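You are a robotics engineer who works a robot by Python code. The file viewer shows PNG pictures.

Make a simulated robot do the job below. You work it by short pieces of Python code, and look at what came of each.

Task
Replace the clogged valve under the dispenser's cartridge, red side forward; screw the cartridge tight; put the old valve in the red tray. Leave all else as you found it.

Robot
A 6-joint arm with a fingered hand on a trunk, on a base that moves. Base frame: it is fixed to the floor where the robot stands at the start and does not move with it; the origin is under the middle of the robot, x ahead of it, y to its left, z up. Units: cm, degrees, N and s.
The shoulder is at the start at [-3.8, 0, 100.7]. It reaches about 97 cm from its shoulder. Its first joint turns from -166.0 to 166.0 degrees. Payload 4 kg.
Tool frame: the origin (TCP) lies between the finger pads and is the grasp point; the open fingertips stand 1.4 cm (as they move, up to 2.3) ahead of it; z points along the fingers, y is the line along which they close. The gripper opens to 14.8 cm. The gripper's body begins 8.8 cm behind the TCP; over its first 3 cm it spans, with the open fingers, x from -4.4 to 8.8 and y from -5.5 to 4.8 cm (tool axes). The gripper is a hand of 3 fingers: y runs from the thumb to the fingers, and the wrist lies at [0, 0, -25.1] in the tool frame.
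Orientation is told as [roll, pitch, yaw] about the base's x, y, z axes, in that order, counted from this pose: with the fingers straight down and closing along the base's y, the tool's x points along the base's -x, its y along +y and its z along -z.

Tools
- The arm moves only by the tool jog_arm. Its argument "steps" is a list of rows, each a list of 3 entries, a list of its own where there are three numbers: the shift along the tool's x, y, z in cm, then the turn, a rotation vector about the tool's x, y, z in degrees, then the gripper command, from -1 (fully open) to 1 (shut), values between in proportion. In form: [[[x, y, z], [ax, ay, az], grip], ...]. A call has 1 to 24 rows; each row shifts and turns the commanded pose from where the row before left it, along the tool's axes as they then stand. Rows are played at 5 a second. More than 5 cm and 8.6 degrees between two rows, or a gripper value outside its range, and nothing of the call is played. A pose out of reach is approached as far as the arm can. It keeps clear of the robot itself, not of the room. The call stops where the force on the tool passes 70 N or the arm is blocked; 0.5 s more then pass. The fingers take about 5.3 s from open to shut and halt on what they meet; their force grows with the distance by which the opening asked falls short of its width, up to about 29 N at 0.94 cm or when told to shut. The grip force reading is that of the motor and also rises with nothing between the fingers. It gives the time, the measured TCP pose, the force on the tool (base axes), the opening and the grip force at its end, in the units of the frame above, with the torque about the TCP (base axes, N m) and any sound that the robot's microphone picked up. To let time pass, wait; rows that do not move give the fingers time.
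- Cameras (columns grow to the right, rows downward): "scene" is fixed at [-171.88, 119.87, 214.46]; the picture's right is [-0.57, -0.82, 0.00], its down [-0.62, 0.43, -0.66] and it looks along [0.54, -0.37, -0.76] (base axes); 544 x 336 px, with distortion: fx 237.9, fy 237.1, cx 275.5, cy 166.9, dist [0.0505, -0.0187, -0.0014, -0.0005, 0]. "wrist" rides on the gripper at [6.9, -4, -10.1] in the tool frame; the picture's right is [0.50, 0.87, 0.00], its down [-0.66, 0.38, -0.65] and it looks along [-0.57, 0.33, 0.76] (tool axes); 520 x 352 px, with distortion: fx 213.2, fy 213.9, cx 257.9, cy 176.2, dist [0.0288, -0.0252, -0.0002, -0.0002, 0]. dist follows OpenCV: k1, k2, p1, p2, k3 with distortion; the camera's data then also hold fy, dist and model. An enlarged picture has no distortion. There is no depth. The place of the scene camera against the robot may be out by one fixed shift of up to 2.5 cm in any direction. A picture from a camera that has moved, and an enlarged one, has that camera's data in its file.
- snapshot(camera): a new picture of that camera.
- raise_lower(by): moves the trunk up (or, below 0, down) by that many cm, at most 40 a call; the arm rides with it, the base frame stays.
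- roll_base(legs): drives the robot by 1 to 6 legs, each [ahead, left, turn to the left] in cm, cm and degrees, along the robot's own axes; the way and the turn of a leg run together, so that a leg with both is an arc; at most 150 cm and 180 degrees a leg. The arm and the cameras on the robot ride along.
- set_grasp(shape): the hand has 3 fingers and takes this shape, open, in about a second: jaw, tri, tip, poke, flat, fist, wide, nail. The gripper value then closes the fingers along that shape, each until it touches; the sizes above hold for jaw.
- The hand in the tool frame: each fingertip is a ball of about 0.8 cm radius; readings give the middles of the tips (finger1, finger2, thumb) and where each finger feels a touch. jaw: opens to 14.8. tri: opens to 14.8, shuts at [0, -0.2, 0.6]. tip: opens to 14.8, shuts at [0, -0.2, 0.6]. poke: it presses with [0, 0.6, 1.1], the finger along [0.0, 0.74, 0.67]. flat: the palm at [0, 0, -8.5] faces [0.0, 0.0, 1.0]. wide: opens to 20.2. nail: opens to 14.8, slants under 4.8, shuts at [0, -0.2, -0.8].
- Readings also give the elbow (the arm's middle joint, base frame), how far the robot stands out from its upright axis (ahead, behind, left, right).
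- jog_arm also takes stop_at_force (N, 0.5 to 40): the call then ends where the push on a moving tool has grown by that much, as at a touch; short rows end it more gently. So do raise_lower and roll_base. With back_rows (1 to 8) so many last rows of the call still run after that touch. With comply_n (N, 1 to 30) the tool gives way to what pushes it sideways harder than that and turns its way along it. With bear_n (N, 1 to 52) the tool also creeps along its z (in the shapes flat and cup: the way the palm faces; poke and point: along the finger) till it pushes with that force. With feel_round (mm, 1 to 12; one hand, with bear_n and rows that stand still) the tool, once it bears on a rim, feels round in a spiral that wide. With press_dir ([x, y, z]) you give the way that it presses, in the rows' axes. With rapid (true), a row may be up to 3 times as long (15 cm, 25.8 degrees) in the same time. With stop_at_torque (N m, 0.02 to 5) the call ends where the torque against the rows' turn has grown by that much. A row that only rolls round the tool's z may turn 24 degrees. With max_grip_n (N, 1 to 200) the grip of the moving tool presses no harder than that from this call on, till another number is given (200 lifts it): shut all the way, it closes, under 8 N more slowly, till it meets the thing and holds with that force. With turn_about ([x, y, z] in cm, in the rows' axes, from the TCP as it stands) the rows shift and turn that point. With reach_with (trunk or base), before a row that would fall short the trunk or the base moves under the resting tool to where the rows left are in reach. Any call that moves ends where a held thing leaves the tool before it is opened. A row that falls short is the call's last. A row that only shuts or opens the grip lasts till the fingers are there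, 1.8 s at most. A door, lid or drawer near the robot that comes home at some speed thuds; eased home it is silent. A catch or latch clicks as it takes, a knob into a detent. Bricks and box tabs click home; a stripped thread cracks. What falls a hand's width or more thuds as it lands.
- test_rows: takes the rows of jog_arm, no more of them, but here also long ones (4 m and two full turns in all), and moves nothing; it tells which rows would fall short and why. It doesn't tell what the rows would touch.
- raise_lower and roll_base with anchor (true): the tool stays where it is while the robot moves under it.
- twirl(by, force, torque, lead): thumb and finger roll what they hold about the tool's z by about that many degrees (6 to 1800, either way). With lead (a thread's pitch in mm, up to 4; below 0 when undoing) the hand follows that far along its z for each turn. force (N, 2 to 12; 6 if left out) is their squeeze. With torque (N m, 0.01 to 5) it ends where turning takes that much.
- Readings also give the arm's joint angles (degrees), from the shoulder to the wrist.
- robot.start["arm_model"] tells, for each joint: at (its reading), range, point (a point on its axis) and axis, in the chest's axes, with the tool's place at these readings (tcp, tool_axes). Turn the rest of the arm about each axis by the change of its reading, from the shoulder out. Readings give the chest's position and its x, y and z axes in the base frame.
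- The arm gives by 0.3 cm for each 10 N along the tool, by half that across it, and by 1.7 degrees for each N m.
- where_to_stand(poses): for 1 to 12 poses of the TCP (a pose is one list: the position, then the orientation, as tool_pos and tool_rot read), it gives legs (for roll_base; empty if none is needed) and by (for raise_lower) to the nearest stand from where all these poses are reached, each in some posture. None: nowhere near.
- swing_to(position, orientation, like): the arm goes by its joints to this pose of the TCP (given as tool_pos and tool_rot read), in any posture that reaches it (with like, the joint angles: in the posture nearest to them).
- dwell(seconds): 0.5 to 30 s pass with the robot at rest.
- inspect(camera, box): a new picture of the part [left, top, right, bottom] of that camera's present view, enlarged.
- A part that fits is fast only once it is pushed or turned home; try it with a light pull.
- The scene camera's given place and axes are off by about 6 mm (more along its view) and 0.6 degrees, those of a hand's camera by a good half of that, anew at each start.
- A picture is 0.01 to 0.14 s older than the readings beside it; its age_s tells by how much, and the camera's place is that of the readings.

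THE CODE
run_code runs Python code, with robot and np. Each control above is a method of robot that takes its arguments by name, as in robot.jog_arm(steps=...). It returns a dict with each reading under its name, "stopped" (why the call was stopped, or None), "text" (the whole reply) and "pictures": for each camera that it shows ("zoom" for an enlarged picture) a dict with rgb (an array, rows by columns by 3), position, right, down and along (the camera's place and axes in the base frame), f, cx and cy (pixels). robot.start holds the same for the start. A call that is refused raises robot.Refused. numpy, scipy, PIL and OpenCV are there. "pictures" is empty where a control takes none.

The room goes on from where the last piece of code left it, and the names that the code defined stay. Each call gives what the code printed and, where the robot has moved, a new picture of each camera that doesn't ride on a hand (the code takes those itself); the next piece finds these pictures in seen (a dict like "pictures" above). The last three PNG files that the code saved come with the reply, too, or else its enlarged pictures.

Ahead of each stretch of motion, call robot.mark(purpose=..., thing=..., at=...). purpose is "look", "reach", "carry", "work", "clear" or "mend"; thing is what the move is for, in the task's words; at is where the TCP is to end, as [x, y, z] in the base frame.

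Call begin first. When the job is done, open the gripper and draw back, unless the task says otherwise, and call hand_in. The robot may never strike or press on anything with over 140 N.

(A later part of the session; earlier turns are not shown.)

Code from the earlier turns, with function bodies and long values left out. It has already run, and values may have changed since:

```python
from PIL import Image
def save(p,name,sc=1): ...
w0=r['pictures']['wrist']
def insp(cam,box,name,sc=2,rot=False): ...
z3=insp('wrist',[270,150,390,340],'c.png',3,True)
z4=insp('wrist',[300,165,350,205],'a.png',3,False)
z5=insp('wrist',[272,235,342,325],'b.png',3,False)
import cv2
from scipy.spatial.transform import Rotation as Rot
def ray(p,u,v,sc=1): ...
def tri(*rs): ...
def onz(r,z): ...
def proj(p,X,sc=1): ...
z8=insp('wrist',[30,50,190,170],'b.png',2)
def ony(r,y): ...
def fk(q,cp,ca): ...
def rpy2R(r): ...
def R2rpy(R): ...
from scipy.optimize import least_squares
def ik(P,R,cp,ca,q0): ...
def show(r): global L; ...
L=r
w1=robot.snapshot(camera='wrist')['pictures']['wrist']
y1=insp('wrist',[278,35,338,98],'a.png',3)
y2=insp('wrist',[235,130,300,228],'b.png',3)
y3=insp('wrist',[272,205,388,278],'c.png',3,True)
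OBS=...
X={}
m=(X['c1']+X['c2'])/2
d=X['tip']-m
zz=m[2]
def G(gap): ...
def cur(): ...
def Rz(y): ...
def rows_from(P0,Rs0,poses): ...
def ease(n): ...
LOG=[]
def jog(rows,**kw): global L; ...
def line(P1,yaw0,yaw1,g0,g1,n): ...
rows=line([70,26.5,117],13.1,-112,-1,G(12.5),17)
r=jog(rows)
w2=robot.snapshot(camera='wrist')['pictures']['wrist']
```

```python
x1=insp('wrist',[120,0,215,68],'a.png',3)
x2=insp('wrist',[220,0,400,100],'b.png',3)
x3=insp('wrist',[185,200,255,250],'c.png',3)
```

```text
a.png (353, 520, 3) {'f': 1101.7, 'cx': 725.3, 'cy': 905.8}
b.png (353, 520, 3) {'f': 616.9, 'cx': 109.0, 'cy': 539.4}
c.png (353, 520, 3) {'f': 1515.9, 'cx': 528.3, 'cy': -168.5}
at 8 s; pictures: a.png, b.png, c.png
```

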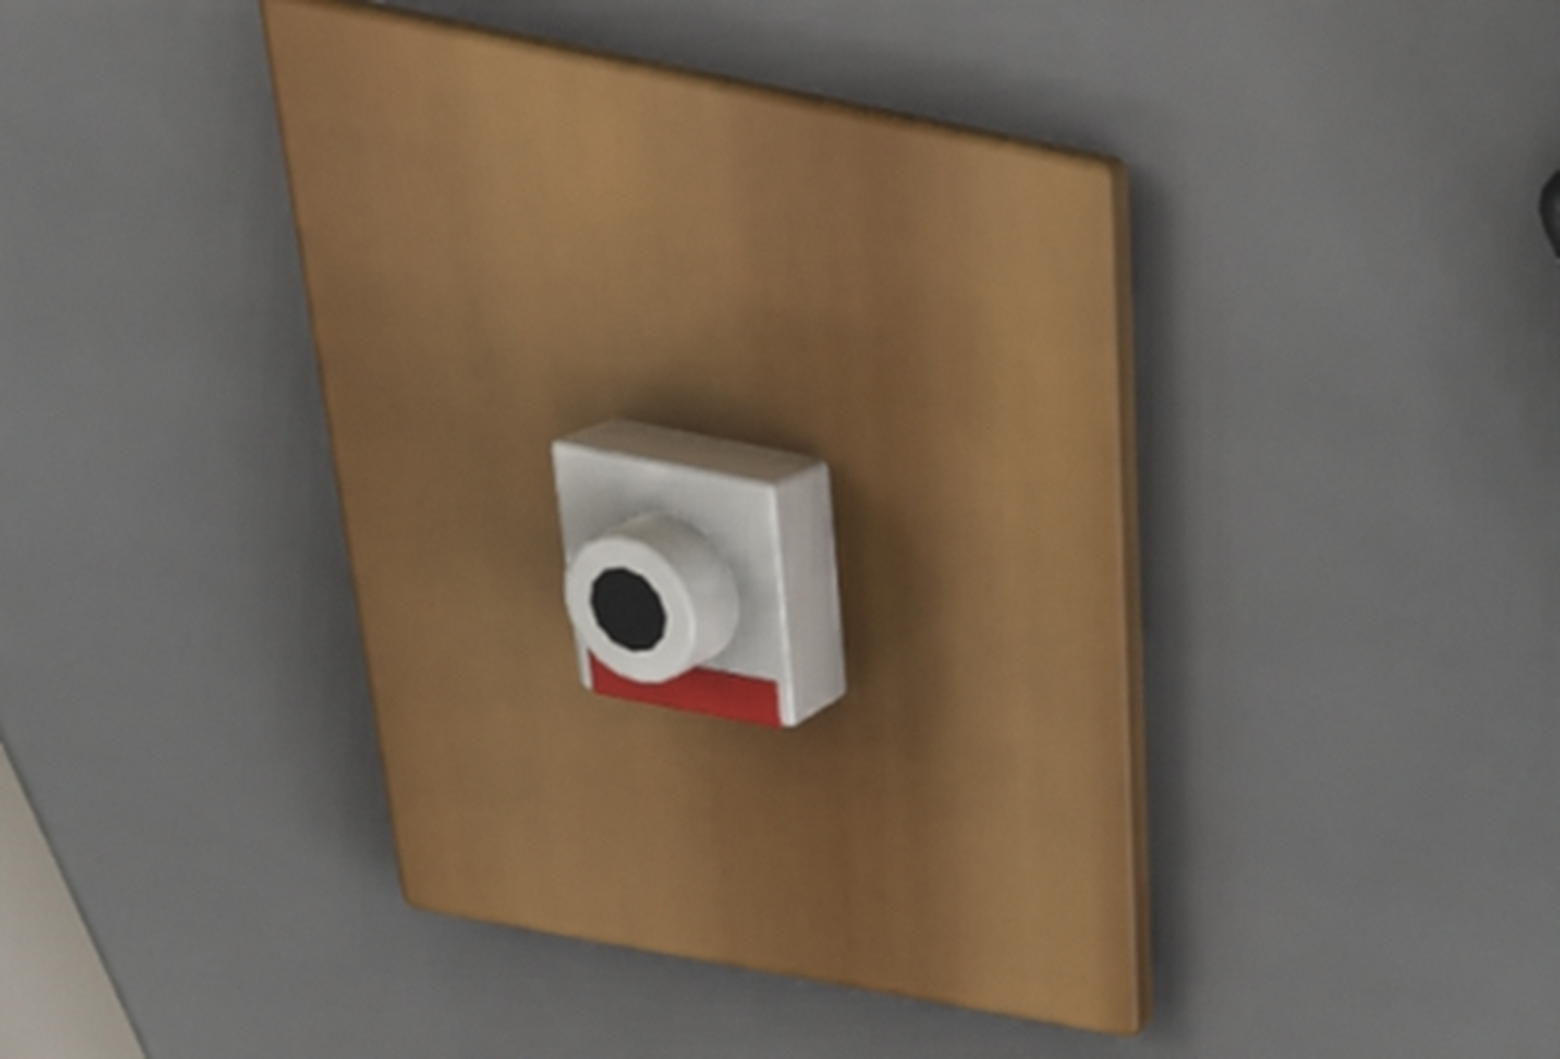

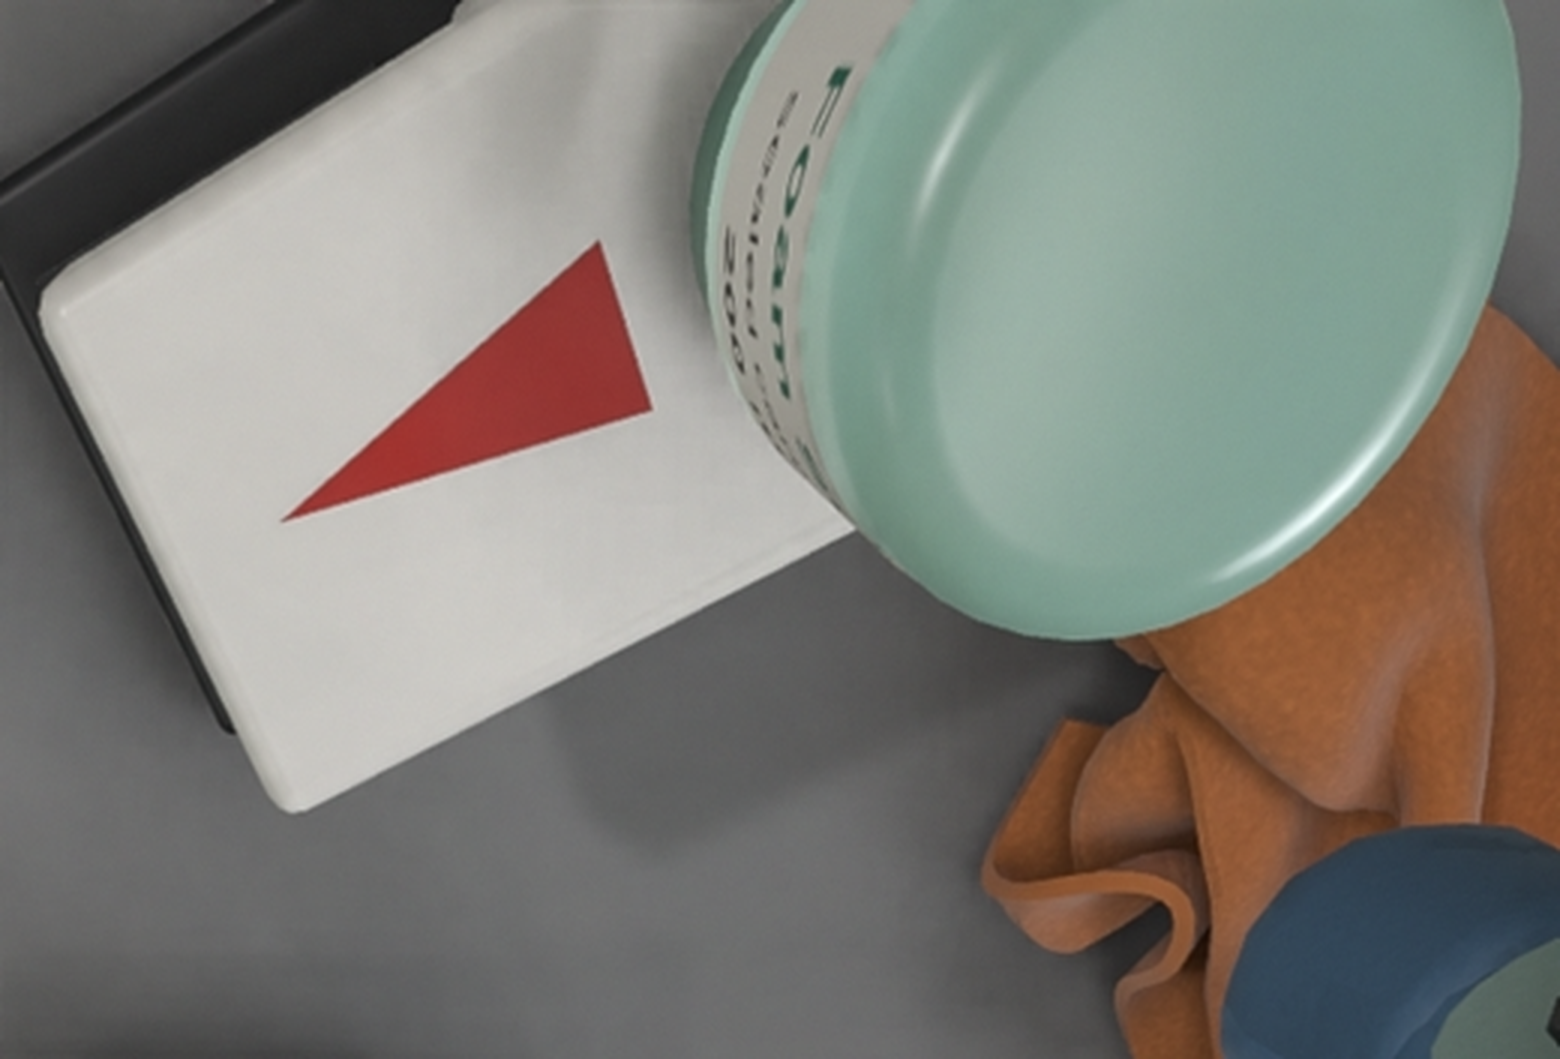

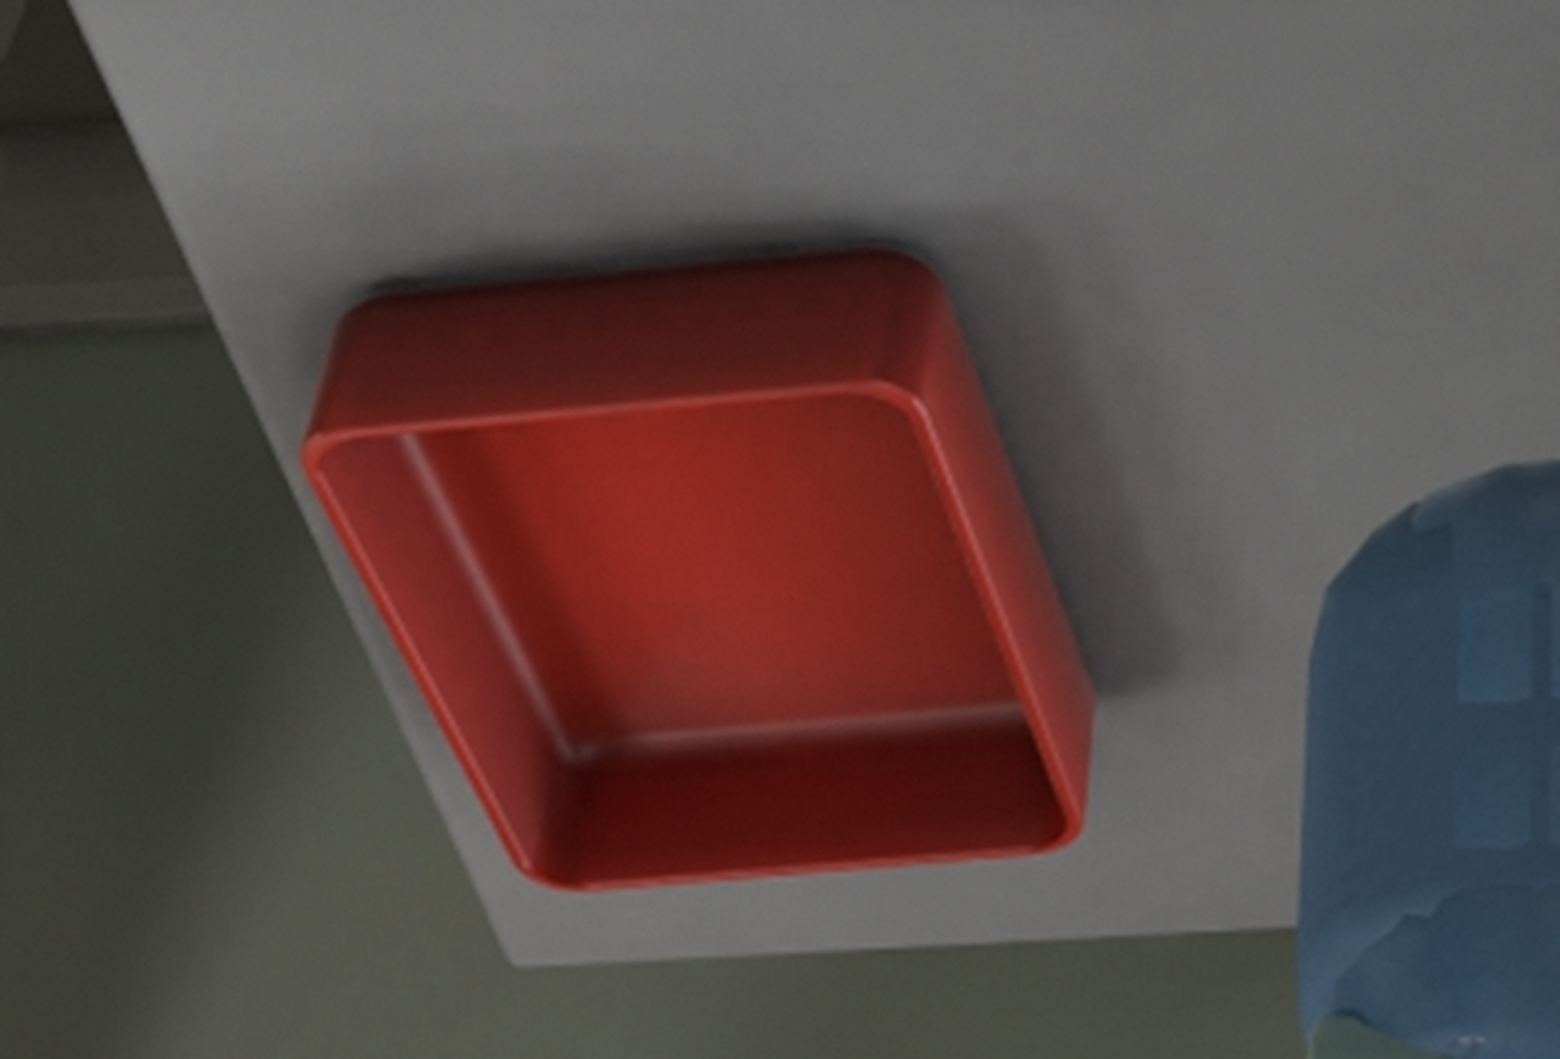

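```python
OBS['vtop'].append((x1,628,609)); OBS['padL'].append((x1,1112,166)); OBS['padF'].append((x1,1137,1036)); OBS['padR'].append((x1,405,906))
OBS['red2'].append((x1,777,681)); OBS['vc'].append((x1,552,442))
OBS['tip'].append((x2,279,522)); OBS['c1'].append((x2,599,239)); OBS['c2'].append((x2,653,409))
OBS['tabR']=[(z8,60*1.5,115*1.5),(x3,514,967)]
OBS['tr1']=[(z8,640*1.5,370*1.5),(x3,316,444)]
OBS['tr2']=[(z8,671*1.5,579*1.5),(x3,905,390)]
for n,o in OBS.items():
    X[n],e=tri(*[ray(p,u,v,3) for p,u,v in o]); print(n,X[n],e)
for uv in [(316,444),(905,390),(1070,840),(545,882)]: print(onz(ray(x3,*uv,3),X['tr1'][2]))
rows=line([77.1,33.6,111.5],-112.1,-232,G(12.5),G(9),17)
print(robot.test_rows(steps=rows)['text'])
r=jog(rows)
w3=robot.snapshot(camera='wrist')['pictures']['wrist']; save(w3,'a.png',3)
v1=insp('wrist',[130,0,390,180],'b.png',3)
s1=insp('scene',[180,15,245,75],'c.png',2)
```

```text
vtop [53.15 25.67 84.48] [0.08, 0.27, 0.32]
padL [57.79 30.02 80.92] [0.06, 0.28, 0.3]
padF [57.47 21.07 80.92] [0.06, 0.28, 0.3]
padR [48.54 21.32 80.96] [0.05, 0.29, 0.33]
padN [48.98 30.35 80.62] [0.09, 0.09]
tip [69.18 28.36 95.16] [0.07, 0.27, 0.3]
c1 [73.16 32.37 95.16] [0.05, 0.27, 0.29]
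c2 [74.38 30.54 95.15] [0.04, 0.25, 0.27]
dot [67.79 27.32 92.72] [0.08, 0.08]
labTL [ 77.66  30.68 105.49] [0.08, 0.08]
labBL [ 77.68  30.68 100.38] [0.09, 0.09]
red1 [52.27 24.98 82.78] [0.08, 0.08]
red2 [54.17 24.88 83.01] [0.07, 0.27, 0.32]
vc [52.01 26.88 82.96] [0.08, 0.27, 0.32]
bdtip [74.8  53.75 83.41] [0.1, 0.1]
bd1 [75.35 50.46 81.26] [0.11, 0.11]
bd2 [76.62 58.53 90.26] [0.1, 0.1]
tabR [ 59.36 -44.93  80.26] [0.09, 0.09]
tr1 [ 57.14 -25.43  83.11] [0.09, 0.09]
tr2 [ 66.17 -22.89  83.06] [0.09, 0.09]
[ 57.1  -25.31  83.11]
[ 66.13 -22.7   83.11]
[ 69.41 -34.62  83.11]
[ 60.49 -37.16  83.11]
every row is in reach
fingertips at the last pose, as now bent (base frame): [[78.0, 26.6, 111.0], [70.5, 36.2, 111.0], [82.7, 38.0, 111.0]]
None t 11.6 [77.04, 33.61, 111.5] [0.2, -0.2, 128.0] F [-0.2, 0.6, 0.2] T [-0.04, -0.01, -0.03] gap 8.91 0.0 j6 163.6 {"joints allow a turn about the tool's z of": [0.0, -330.0]}
b.png (353, 520, 3) {'f': 420.5, 'cx': 255.6, 'cy': 345.4}
c.png (333, 544, 3) {'f': 1349.6, 'cx': 623.3, 'cy': 847.3}
at 12 s; pictures: scene, a.png, b.png, c.png
```

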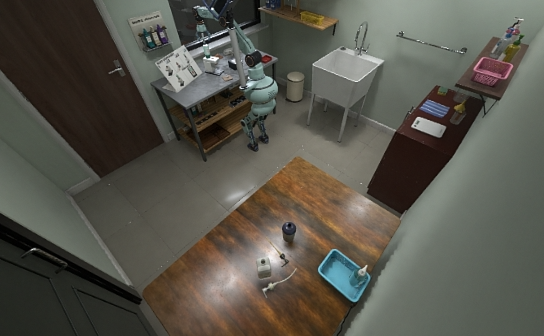

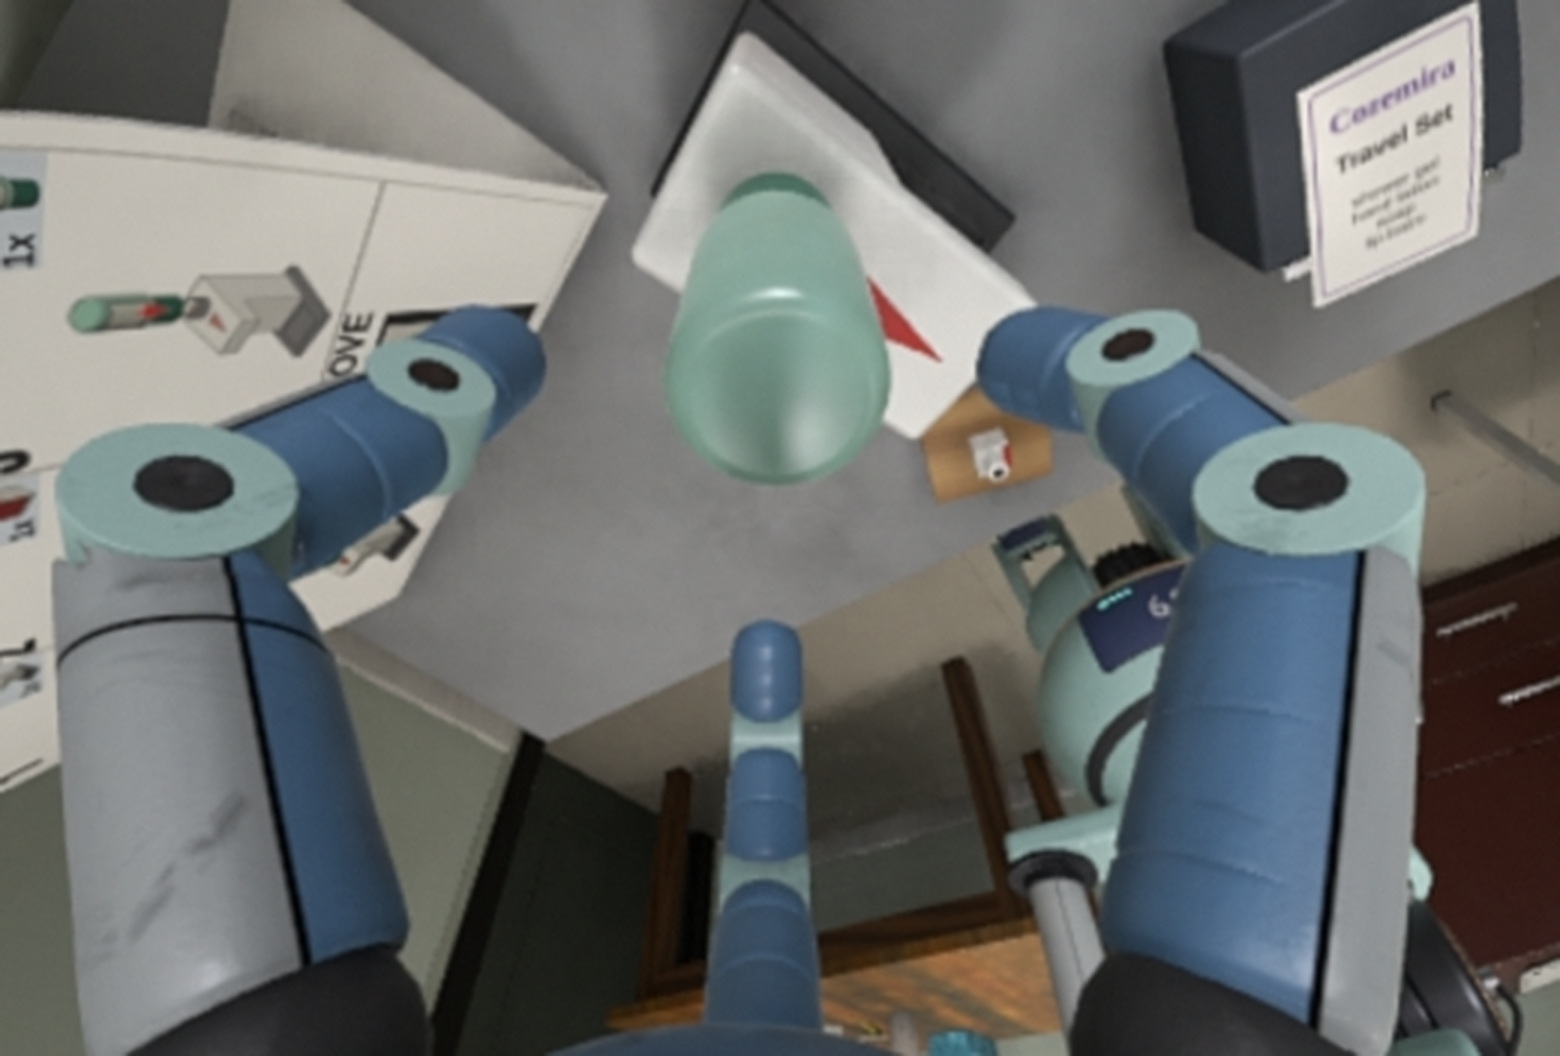

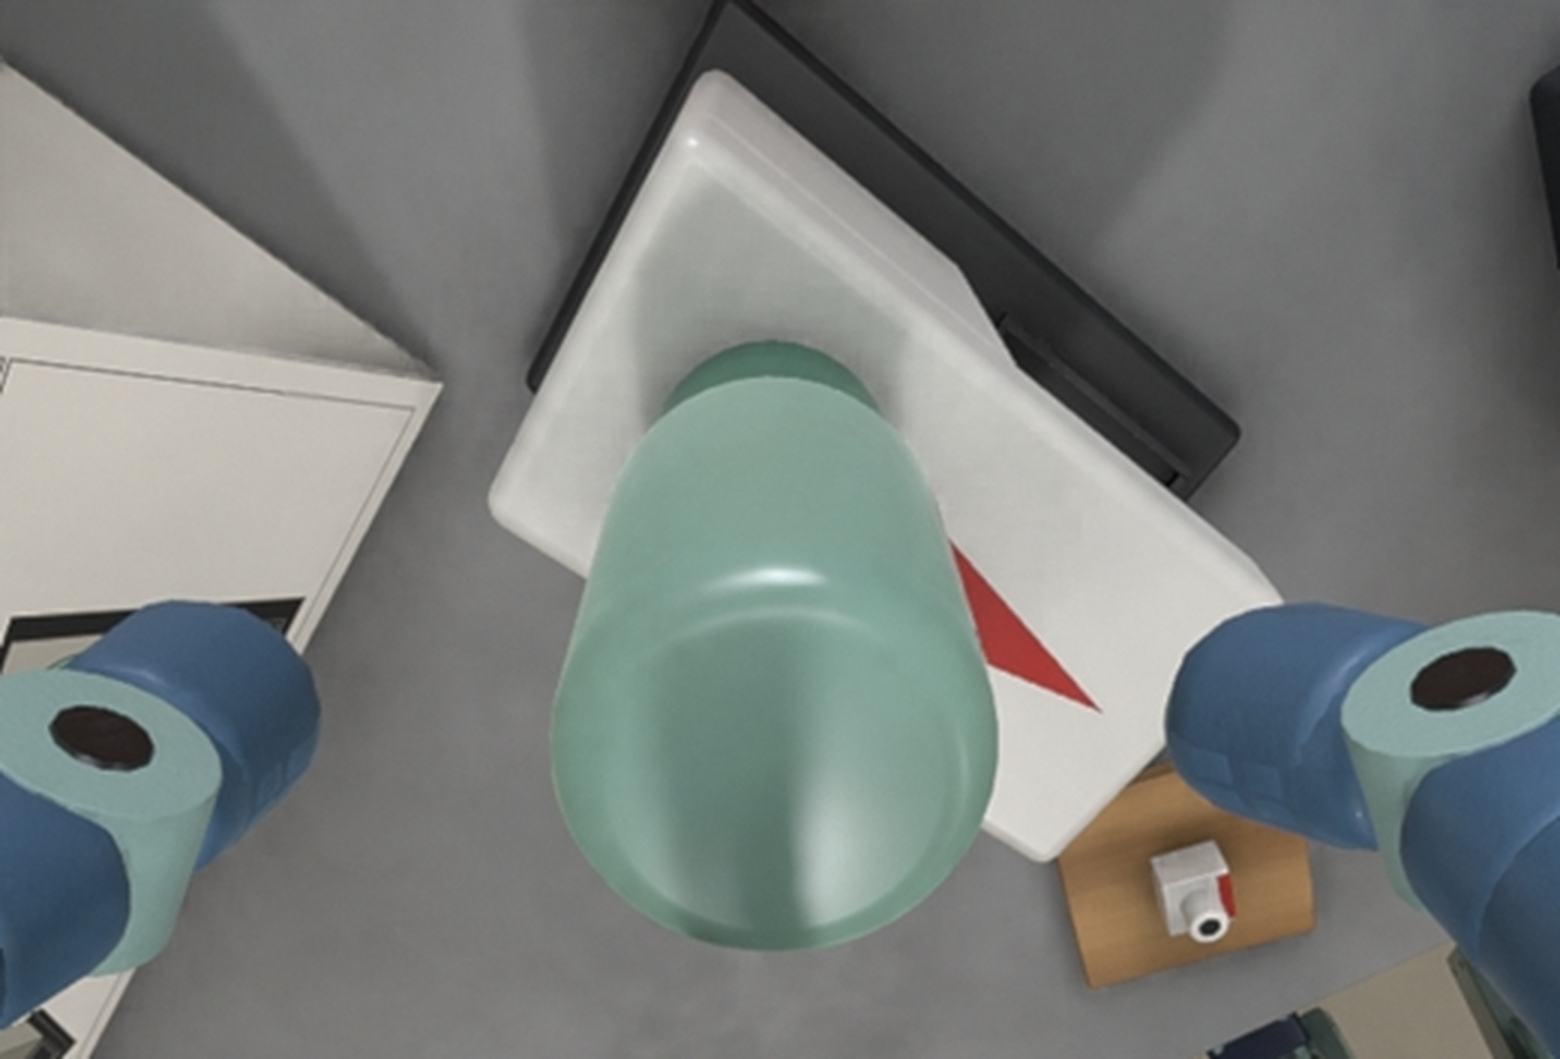

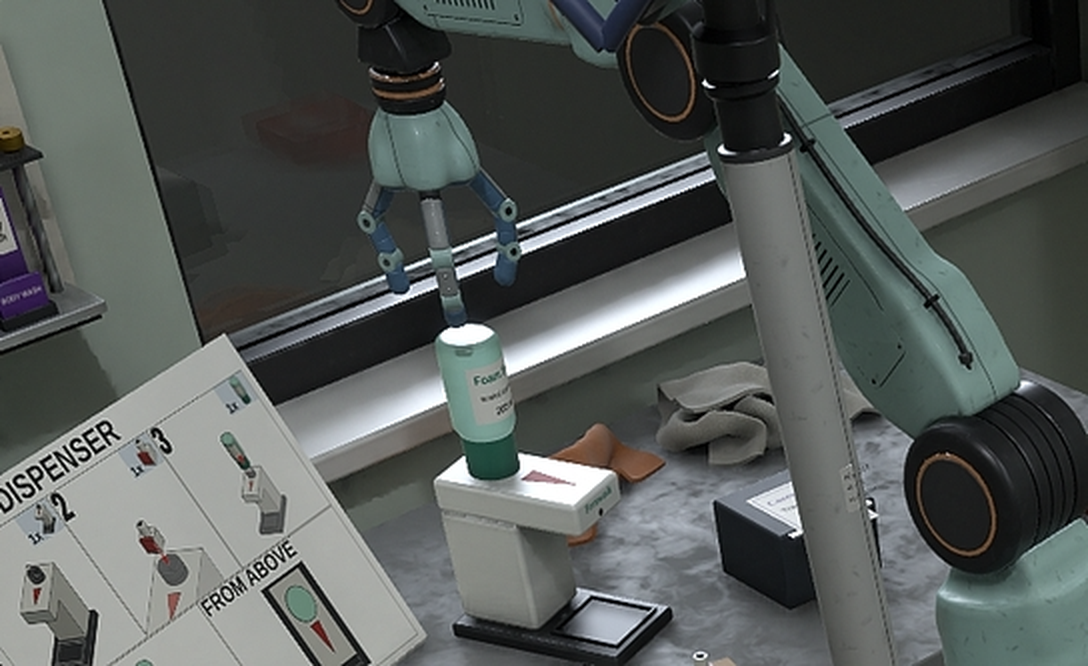

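```python
OBS['vtop'].append((v1,1210,927)); OBS['tip'].append((v1,1104,713)); OBS['padN'].append((v1,1091,989)); OBS['padR'].append((v1,1315,930)); OBS['bd1'].append((v1,307,597))
OBS['bdin']=[(y2,937,439),(v1,414,407)]
OBS['tabL']=[(w0,1013*1.5,397*1.5),(w1,1443,427),(w3,546,741)]
def vkey(p): return tuple(np.round(p['position'],1))
CAL=np.zeros(6)
def corr(p,cal=None,dv=None):
    cal=CAL if cal is None else cal
    M=np.array([p['right'],p['down'],p['along']]).T
    c=cal if dv is None else cal+dv
    q=dict(p); q['position']=p['position']+M@c[:3]; M2=M@Rot.from_rotvec(np.radians(c[3:])).as_matrix()
    q['right'],q['down'],q['along']=M2.T; return q
def ba():
    global CAL,DV
    names=list(OBS); views=sorted({vkey(p) for o in OBS.values() for p,_,_ in o})
    x0=np.r_[CAL,np.zeros(6*len(views)),np.concatenate([tri(*[ray(p,u,v,3) for p,u,v in OBS[n]])[0] for n in names])]
    nv=len(views)
    def f(x):
        res=[x[:3]/.35,x[3:6]/.35]; dv=x[6:6+6*nv].reshape(-1,6); res+= [(dv[:,:3]/.04).ravel(),(dv[:,3:]/.05).ravel()]
        P=x[6+6*nv:].reshape(-1,3); cache={}
        for n,Xp in zip(names,P):
            for p,u,v in OBS[n]:
                if id(p) not in cache: cache[id(p)]=corr(p,x[:6],dv[views.index(vkey(p))])
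                res.append((proj(cache[id(p)],Xp,3)-[u,v])/max(1.5,p['f']/700))
        return np.concatenate(res)
    s=least_squares(f,x0,loss='soft_l1'); CAL=s.x[:6]; DV=dict(zip(views,s.x[6:6+6*nv].reshape(-1,6)))
    cov=np.linalg.inv(s.jac.T@s.jac); print('CAL',CAL,np.sqrt(np.diag(cov))[:6],'rms',np.sqrt(np.mean(s.fun**2)))
    for n,Xp in zip(names,s.x[6+6*nv:].reshape(-1,3)): X[n]=Xp
ba(); print(DV); 
for n in X: print(n,X[n])
def cc(p): return corr(p,CAL,DV.get(vkey(p)))
sil=[(v1,566,660),(v1,596,545),(v1,980,640),(v1,952,545),(y2,607,880),(y2,611,680),(y2,891,870),(y2,875,680),(z5,676,900),(z5,640,630),(z5,930,880),(z5,882,620)]
def f(x):
    o=[]
    for p,u,v in sil:
        a,d=ray(cc(p),u,v,3); d2=d[:2]/np.linalg.norm(d[:2]); w=x[:2]-a[:2]; o.append(abs(w[0]*d2[1]-w[1]*d2[0])-x[2])
    return o
s=least_squares(f,[77,33.6,2.9]); print(s.x,s.fun); CX=s.x[:2]
m=(X['c1']+X['c2'])/2; d=X['tip']-m; print(np.degrees(np.arctan2(d[1],d[0]))); d=X['tip'][:2]-CX; print(np.degrees(np.arctan2(d[1],d[0])))
print(tri(ray(cc(y2),750,943,3),ray(cc(v1),775,765,3)))
```

```text
CAL [0.19 0.11 0.09 0.01 0.03 0.07] [0.07 0.25 0.28 0.07 0.1  0.1 ] rms 0.4960293034268769
{(np.float64(26.8), np.float64(-11.5), np.float64(126.3)): array([-0.01,  0.05, -0.02, -0.09, -0.06, -0.01]), (np.float64(51.0), np.float64(7.1), np.float64(136.4)): array([ 0.02, -0.04, -0.  ,  0.04,  0.04,  0.03]), (np.float64(68.9), np.float64(34.2), np.float64(127.0)): array([0.01, 0.  , 0.03, 0.01, 0.  , 0.02]), (np.float64(84.4), np.float64(30.6), np.float64(121.6)): array([-0.02, -0.  , -0.  , -0.  ,  0.01, -0.04])}
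vtop [53.23 25.77 84.68]
padL [57.86 30.08 81.15]
padF [57.54 21.18 81.14]
padR [48.62 21.44 81.16]
padN [48.9  30.36 81.1 ]
tip [69.18 28.42 95.4 ]
c1 [73.13 32.4  95.4 ]
c2 [74.35 30.58 95.4 ]
dot [67.53 27.3  93.14]
labTL [ 77.24  30.55 105.85]
labBL [ 77.27  30.56 100.79]
red1 [52.16 25.03 83.25]
red2 [54.24 24.98 83.22]
vc [52.09 26.97 83.17]
bdtip [74.39 53.33 84.08]
bd1 [74.96 50.09 81.92]
bd2 [76.16 57.99 90.89]
tabR [ 59.57 -44.82  80.24]
tr1 [ 57.36 -25.26  83.15]
tr2 [ 66.37 -22.71  83.15]
bdin [78.42 44.02 81.33]
tabL [29.94 81.8  80.05]
[76.63 33.43  2.91] [-0.    0.02  0.02  0.03  0.    0.04 -0.05 -0.02 -0.07 -0.02 -0.    0.06]
-146.06366217152748
-146.04868990205543
(array([ 76.8 ,  33.43, 107.32]), [0.09, 0.09])
at 12 s; pictures: none, as the robot has not moved
```

```python
rows=line([76.63,33.43,104.9],-232,-232,G(9),G(7.2),6)
rows+=[[[0,0,0],[0,0,0],G(6.2)],[[0,0,0],[0,0,0],1.0],[[0,0,0],[0,0,0],1.0]]
r=jog(rows); print(r['text'])
w=robot.snapshot(camera='wrist')['pictures']['wrist']; save(w,'a.png',2)
s2=insp('scene',[195,33,228,72],'b.png',2)
```

```text
None t 15.1 [76.76, 33.27, 104.95] [0.1, 0.3, 128.1] F [0.1, 0.0, 0.2] T [-0.01, 0.03, 0.01] gap 5.4 28.9 j6 163.7 {'mean force': [0.17, -0.23, -0.07], 'touch': [[2.33, 1.42, 0.46], [-2.61, 1.51, 0.47], [-0.04, -2.93, 0.46]], "joints allow a turn about the tool's z of": [0.0, -330.0]}
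clock: 15.1
tool_pos: [76.76, 33.27, 104.95]
tool_rot: [0.1, 0.3, 128.1]
wrist_force: [0.1, 0.0, 0.2]
mean force: [0.17, -0.23, -0.07]
wrist_torque: [-0.01, 0.03, 0.01]
finger_gap: 5.4
finger_force: 28.9
shape: jaw
fingertips: [[2.65, 1.67, 0.5], [-2.88, 1.82, 0.52], [0.04, -3.43, 0.44]]
touch: [[2.33, 1.42, 0.46], [-2.61, 1.51, 0.47], [-0.04, -2.93, 0.46]]
joint angles: [-8.4, 32.0, 0.0, 66.3, -1.6, 73.1, 163.7]
elbow: [44.88, 20.85, 136.83]
joints allow a turn about the tool's z of: [0.0, -330.0]
trunk travel left (down, up): [-25.6, 6.1]
robot x, y, heading: [22.16, 12.29, 13.3]
stands out: [67.1, 29.0, 36.3, 26.0]
chest position: [16.39, 10.89, 110.96]
chest axes: [[0.9631, 0.2232, -0.1502], [-0.2258, 0.9742, 0.0], [0.1463, 0.0339, 0.9887]]
b.png (333, 544, 3) {'f': 2077.4, 'cx': 822.3, 'cy': 1152.3}
at 15 s; pictures: scene, a.png, b.png
```

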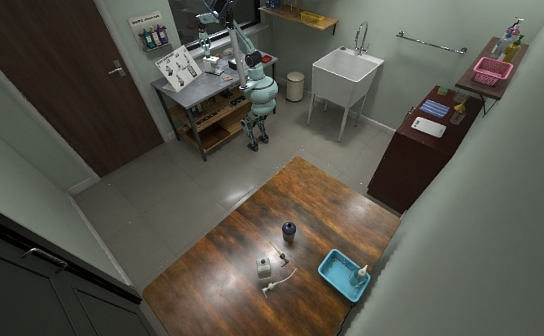

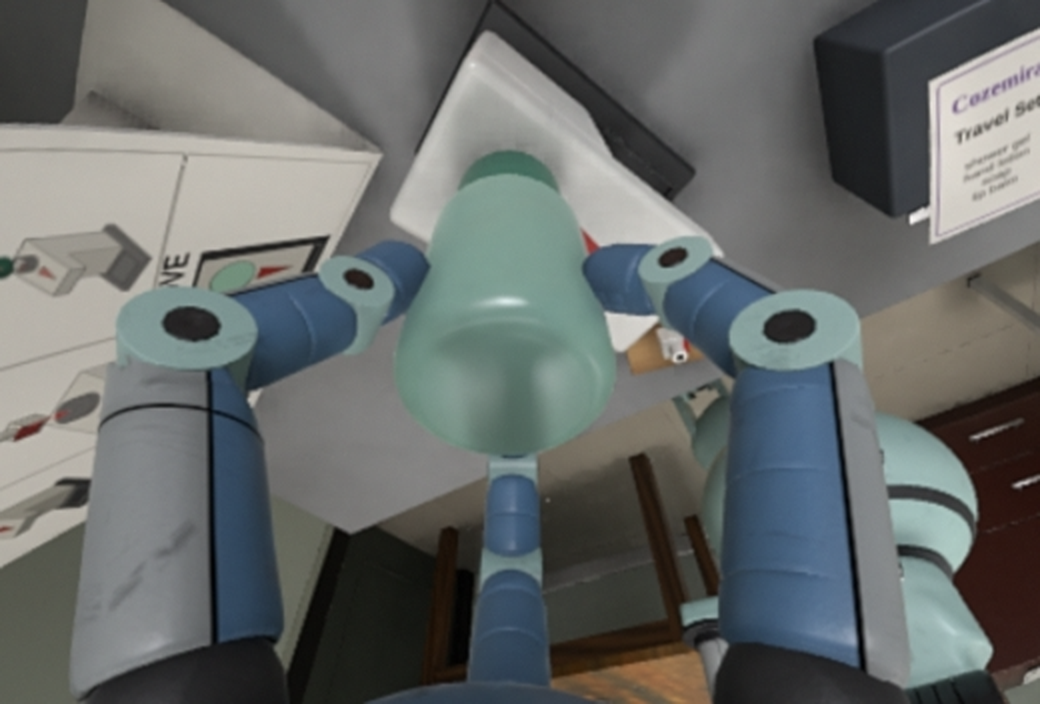

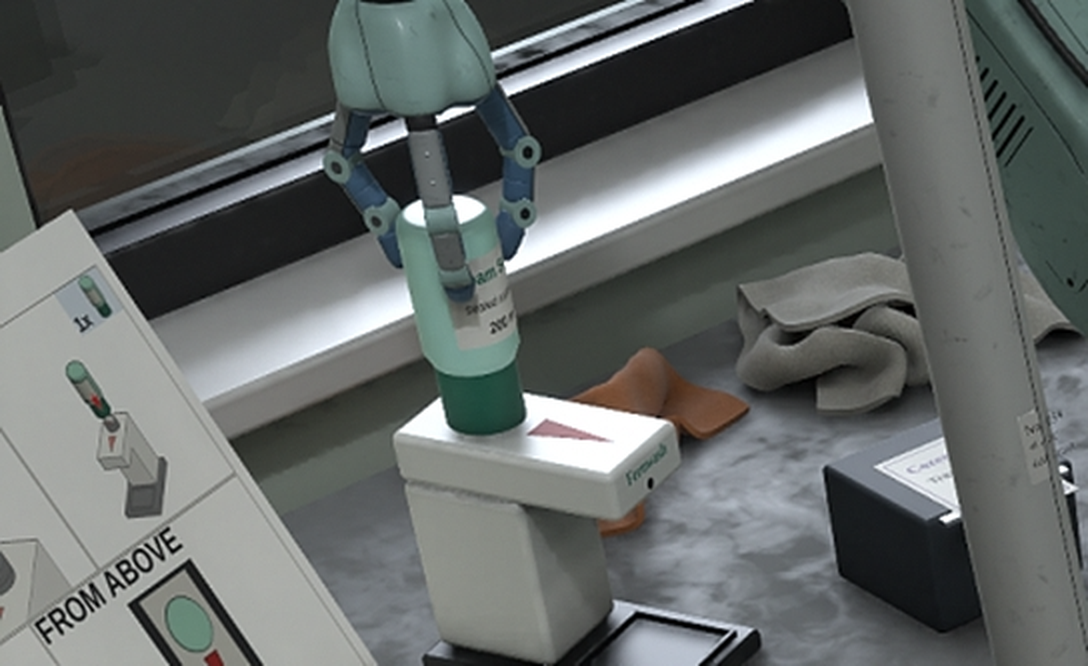

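```python
def tcen(r):
    T=np.array(r['touch'],float)[:,:2]
    s=least_squares(lambda x:np.linalg.norm(T-x[:2],axis=1)-x[2],[0,0,2]); return s.x
c=tcen(L); print(c); P,R=cur(); print(P+R@[c[0],c[1],0])
TIGHT=dict(L)
robot.mark(purpose='work',thing="dispenser's cartridge",at=[76.65,33.43,105.3])
TA=[float(c[0]),float(c[1]),0]
r=jog([[[0,0,-0.003],[0,0,-3],1.0]]*3,turn_about=TA,stop_at_torque=1.6); print(r['fingertips'])
```

```text
[-0.17 -0.04  2.89]
[ 76.69  33.43 104.95]
None t 16.0 [76.78, 33.27, 104.99] [0.2, 0.2, 136.3] F [2.3, -1.9, -0.3] T [0.01, 0.01, -0.25] gap 5.36 29.3 j6 155.4 {'touch': [[2.21, 1.4, 0.58], [-2.72, 1.38, 0.56], [0.0, -2.97, 0.52]], "joints allow a turn about the tool's z of": [10.0, -320.0]}
[[2.49, 1.71, 0.5], [-3.07, 1.72, 0.54], [0.04, -3.43, 0.44]]
at 16 s; pictures: scene
```

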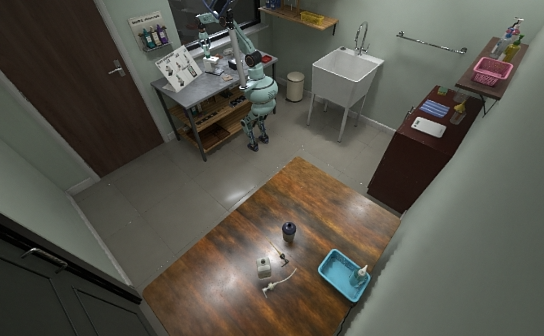

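```python
r=jog([[[0,0,-0.008],[0,0,-8],1.0]]*4,turn_about=TA,stop_at_torque=1.2); print(r['fingertips'],tcen(r))
def chk(name='a.png',box=[130,0,390,180],pts=('tip','c1','c2')):
    p=robot.inspect(camera='wrist',box=box)['pictures']['zoom']
    im=cv2.resize(np.asarray(p['rgb']).astype('uint8'),None,fx=3,fy=3,interpolation=cv2.INTER_CUBIC)
    for n in pts:
        u,v=proj(cc(p),X[n] if isinstance(n,str) else n,3); cv2.circle(im,(int(round(u)),int(round(v))),5,(0,0,255),1)
    Image.fromarray(im).save(name); return p
p=chk()
s3=insp('scene',[195,33,228,72],'b.png',2)
```

```text
None t 17.8 [76.83, 33.48, 105.05] [0.2, 0.0, 169.1] F [1.0, -1.5, -2.8] T [0.01, -0.04, 0.04] gap 5.35 28.8 j6 122.7 {'touch': [[2.38, 1.22, 0.54], [-2.56, 1.67, 0.51], [-0.01, -2.93, 0.41]], "joints allow a turn about the tool's z of": [50.0, -290.0]}
[[2.78, 1.54, 0.53], [-2.88, 1.9, 0.53], [0.04, -3.43, 0.44]] [-0.23 -0.04  2.9 ]
b.png (333, 544, 3) {'f': 2077.4, 'cx': 822.3, 'cy': 1152.3}
at 18 s; pictures: scene, a.png, b.png
```

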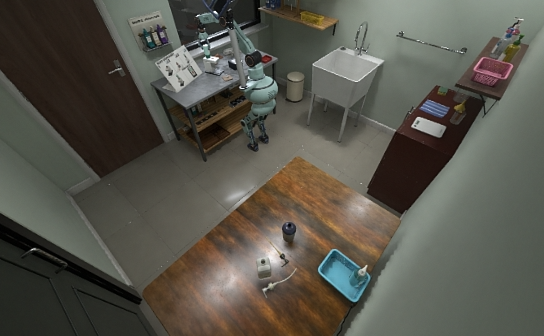

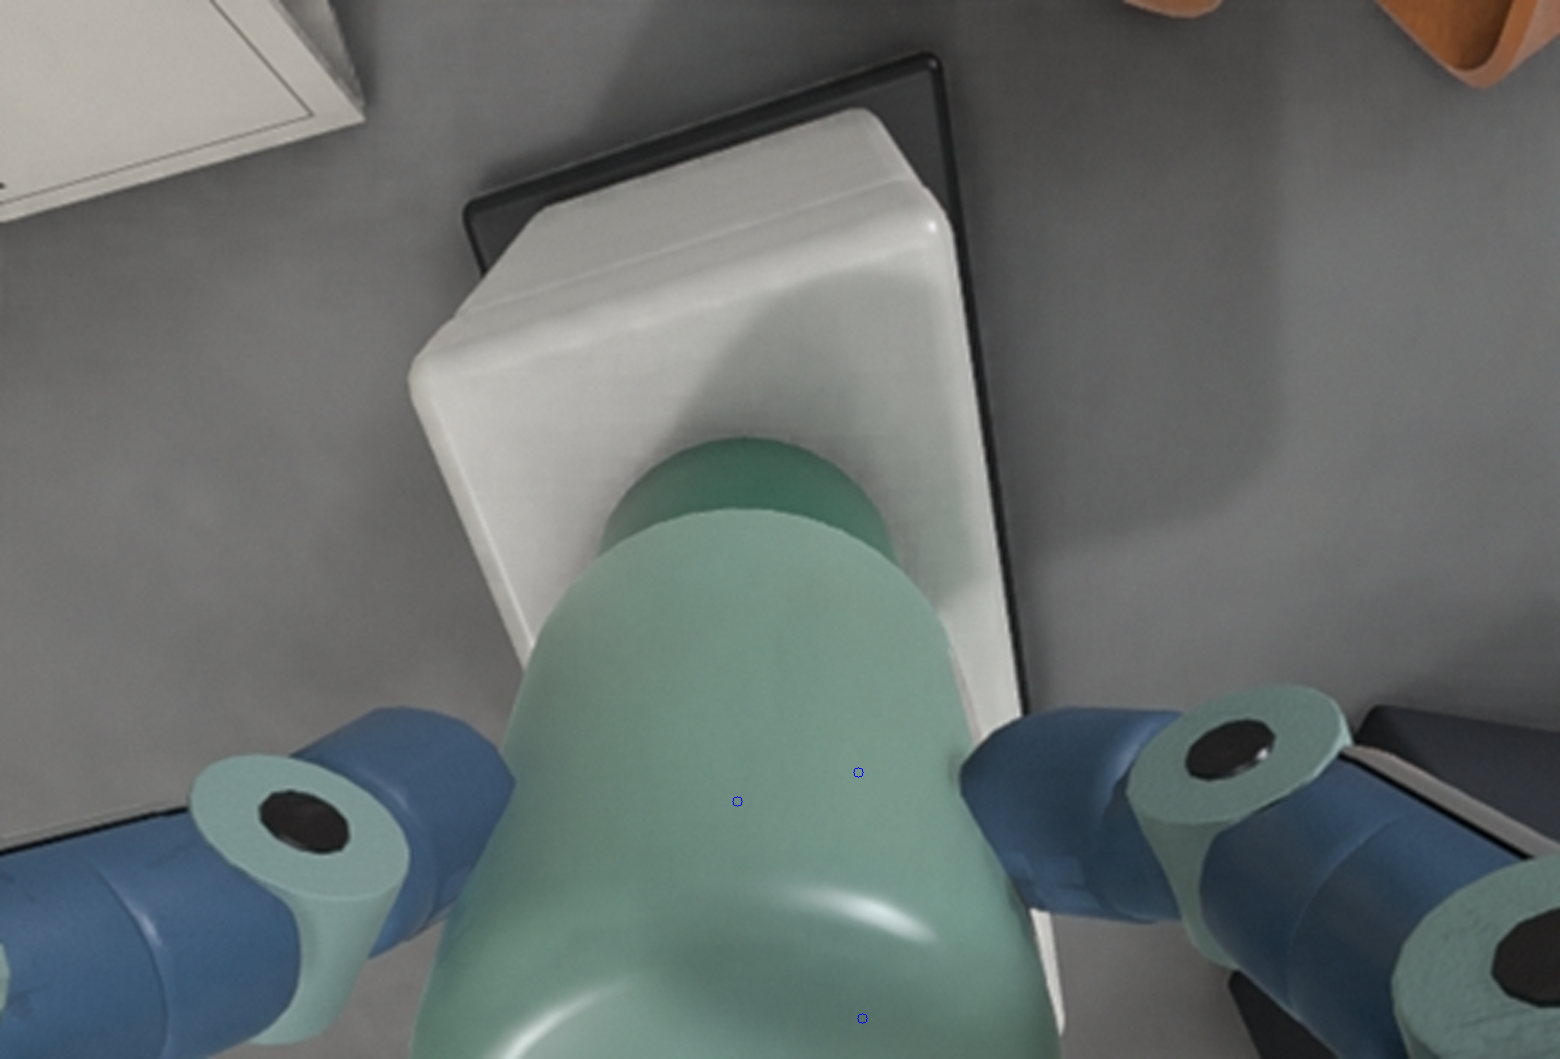

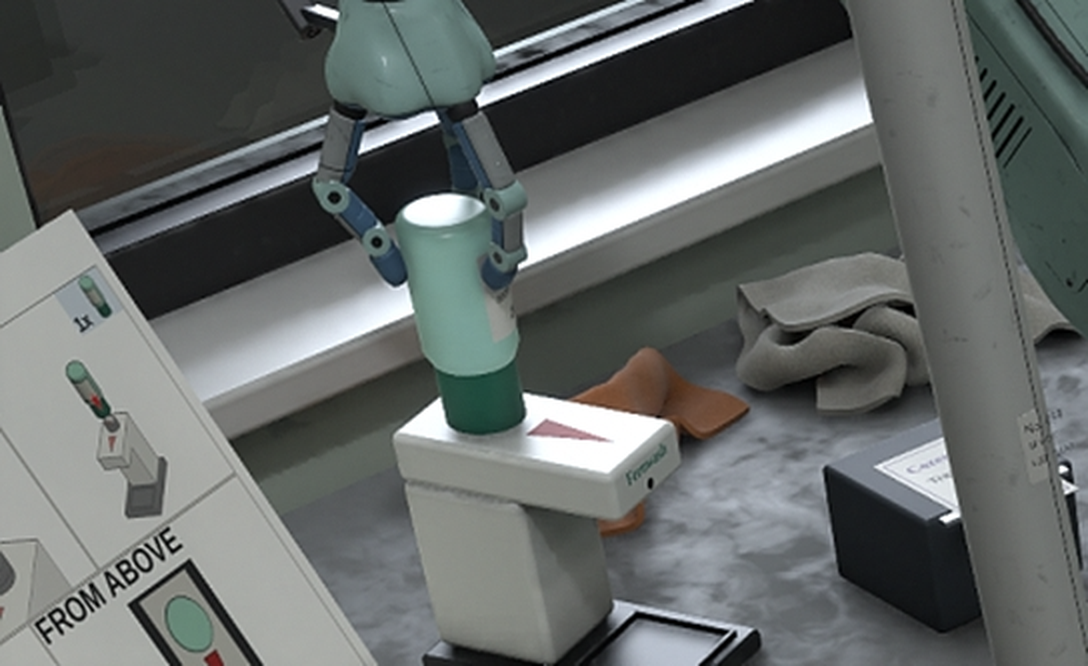

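```python
TA=[-0.2,-0.04,0]
for k in range(2):
    try:
        r=jog([[[0,0,-0.02],[0,0,-16],1.0]]*6,turn_about=TA,stop_at_torque=0.8)
    except robot.Refused as e:
        print(e); break
    print(tcen(r))
    if np.linalg.norm(r['wrist_force'])>7 or r['stopped']: break
s3=insp('scene',[195,33,228,72],'b.png',2)
```

```text
None t 19.4 [76.75, 33.59, 105.1] [0.3, -0.3, -94.7] F [1.1, -1.5, -3.0] T [0.06, 0.01, -0.04] gap 5.35 29.1 j6 27.1 {'touch': [[2.27, 1.31, 0.49], [-2.66, 1.43, 0.42], [-0.02, -2.86, 0.53]], "joints allow a turn about the tool's z of": [140.0, -200.0]}
[-0.23 -0.03  2.84]
None t 21.1 [76.67, 33.6, 105.22] [-0.1, -0.1, 1.2] F [2.0, -0.2, -8.1] T [0.11, 0.04, -0.06] gap 5.32 29.1 j6 -69.1 {'touch': [[2.36, 1.27, 0.54], [-2.58, 1.51, 0.41], [0.03, -2.86, 0.52]], "joints allow a turn about the tool's z of": [240.0, -100.0]}
[-0.18 -0.02  2.85]
b.png (333, 544, 3) {'f': 2077.4, 'cx': 822.3, 'cy': 1152.3}
at 21 s; pictures: scene, b.png
```

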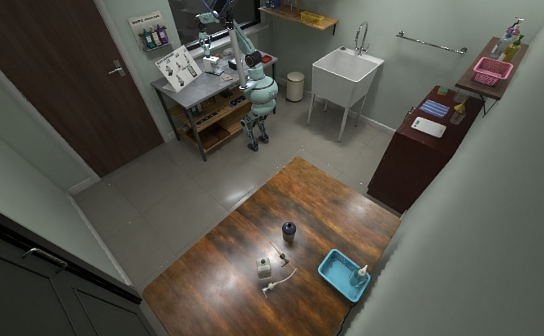

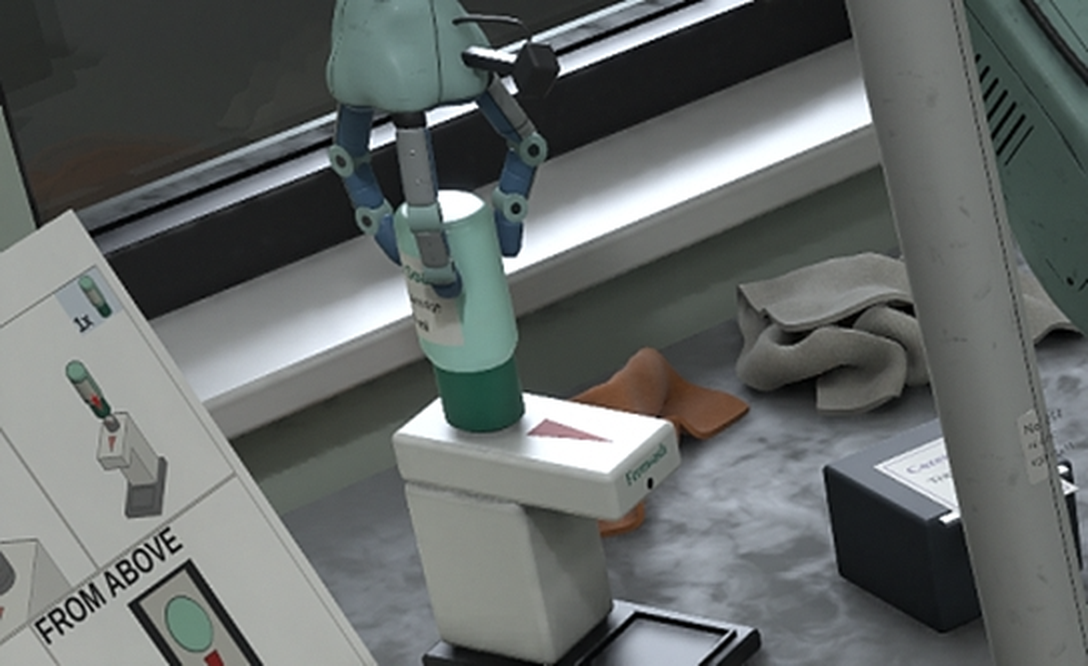

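```python
r=jog([[[0,0,-0.008],[0,0,-16],1.0]]*6,turn_about=TA,stop_at_torque=0.8); print(tcen(r)); print(r['text'])
s3=insp('scene',[195,33,228,72],'b.png',2)
p=chk()
```

```text
None t 22.6 [76.54, 33.36, 105.28] [0.0, 0.1, 97.0] F [-0.2, -0.9, -5.8] T [0.01, 0.05, -0.01] gap 5.32 28.8 j6 -165.3 {'touch': [[2.27, 1.34, 0.5], [-2.67, 1.56, 0.51], [-0.02, -2.93, 0.47]], "joints allow a turn about the tool's z of": [330.0, 0.0]}
[-0.27 -0.05  2.89]
clock: 22.6
tool_pos: [76.54, 33.36, 105.28]
tool_rot: [0.0, 0.1, 97.0]
wrist_force: [-0.2, -0.9, -5.8]
wrist_torque: [0.01, 0.05, -0.01]
finger_gap: 5.32
finger_force: 28.8
shape: jaw
fingertips: [[2.68, 1.64, 0.46], [-2.88, 1.87, 0.48], [0.04, -3.43, 0.44]]
touch: [[2.27, 1.34, 0.5], [-2.67, 1.56, 0.51], [-0.02, -2.93, 0.47]]
joint angles: [-8.3, 31.8, 0.0, 66.1, -1.3, 73.7, -165.3]
elbow: [44.87, 20.64, 136.67]
joints allow a turn about the tool's z of: [330.0, 0.0]
trunk travel left (down, up): [-25.6, 6.1]
robot x, y, heading: [22.15, 12.29, 13.3]
stands out: [65.2, 29.0, 36.3, 26.0]
chest position: [16.46, 10.73, 110.85]
chest axes: [[0.9631, 0.2232, -0.1504], [-0.2258, 0.9742, 0.0], [0.1465, 0.0339, 0.9886]]
b.png (333, 544, 3) {'f': 2077.4, 'cx': 822.3, 'cy': 1152.3}
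at 23 s; pictures: scene, b.png, a.png
```

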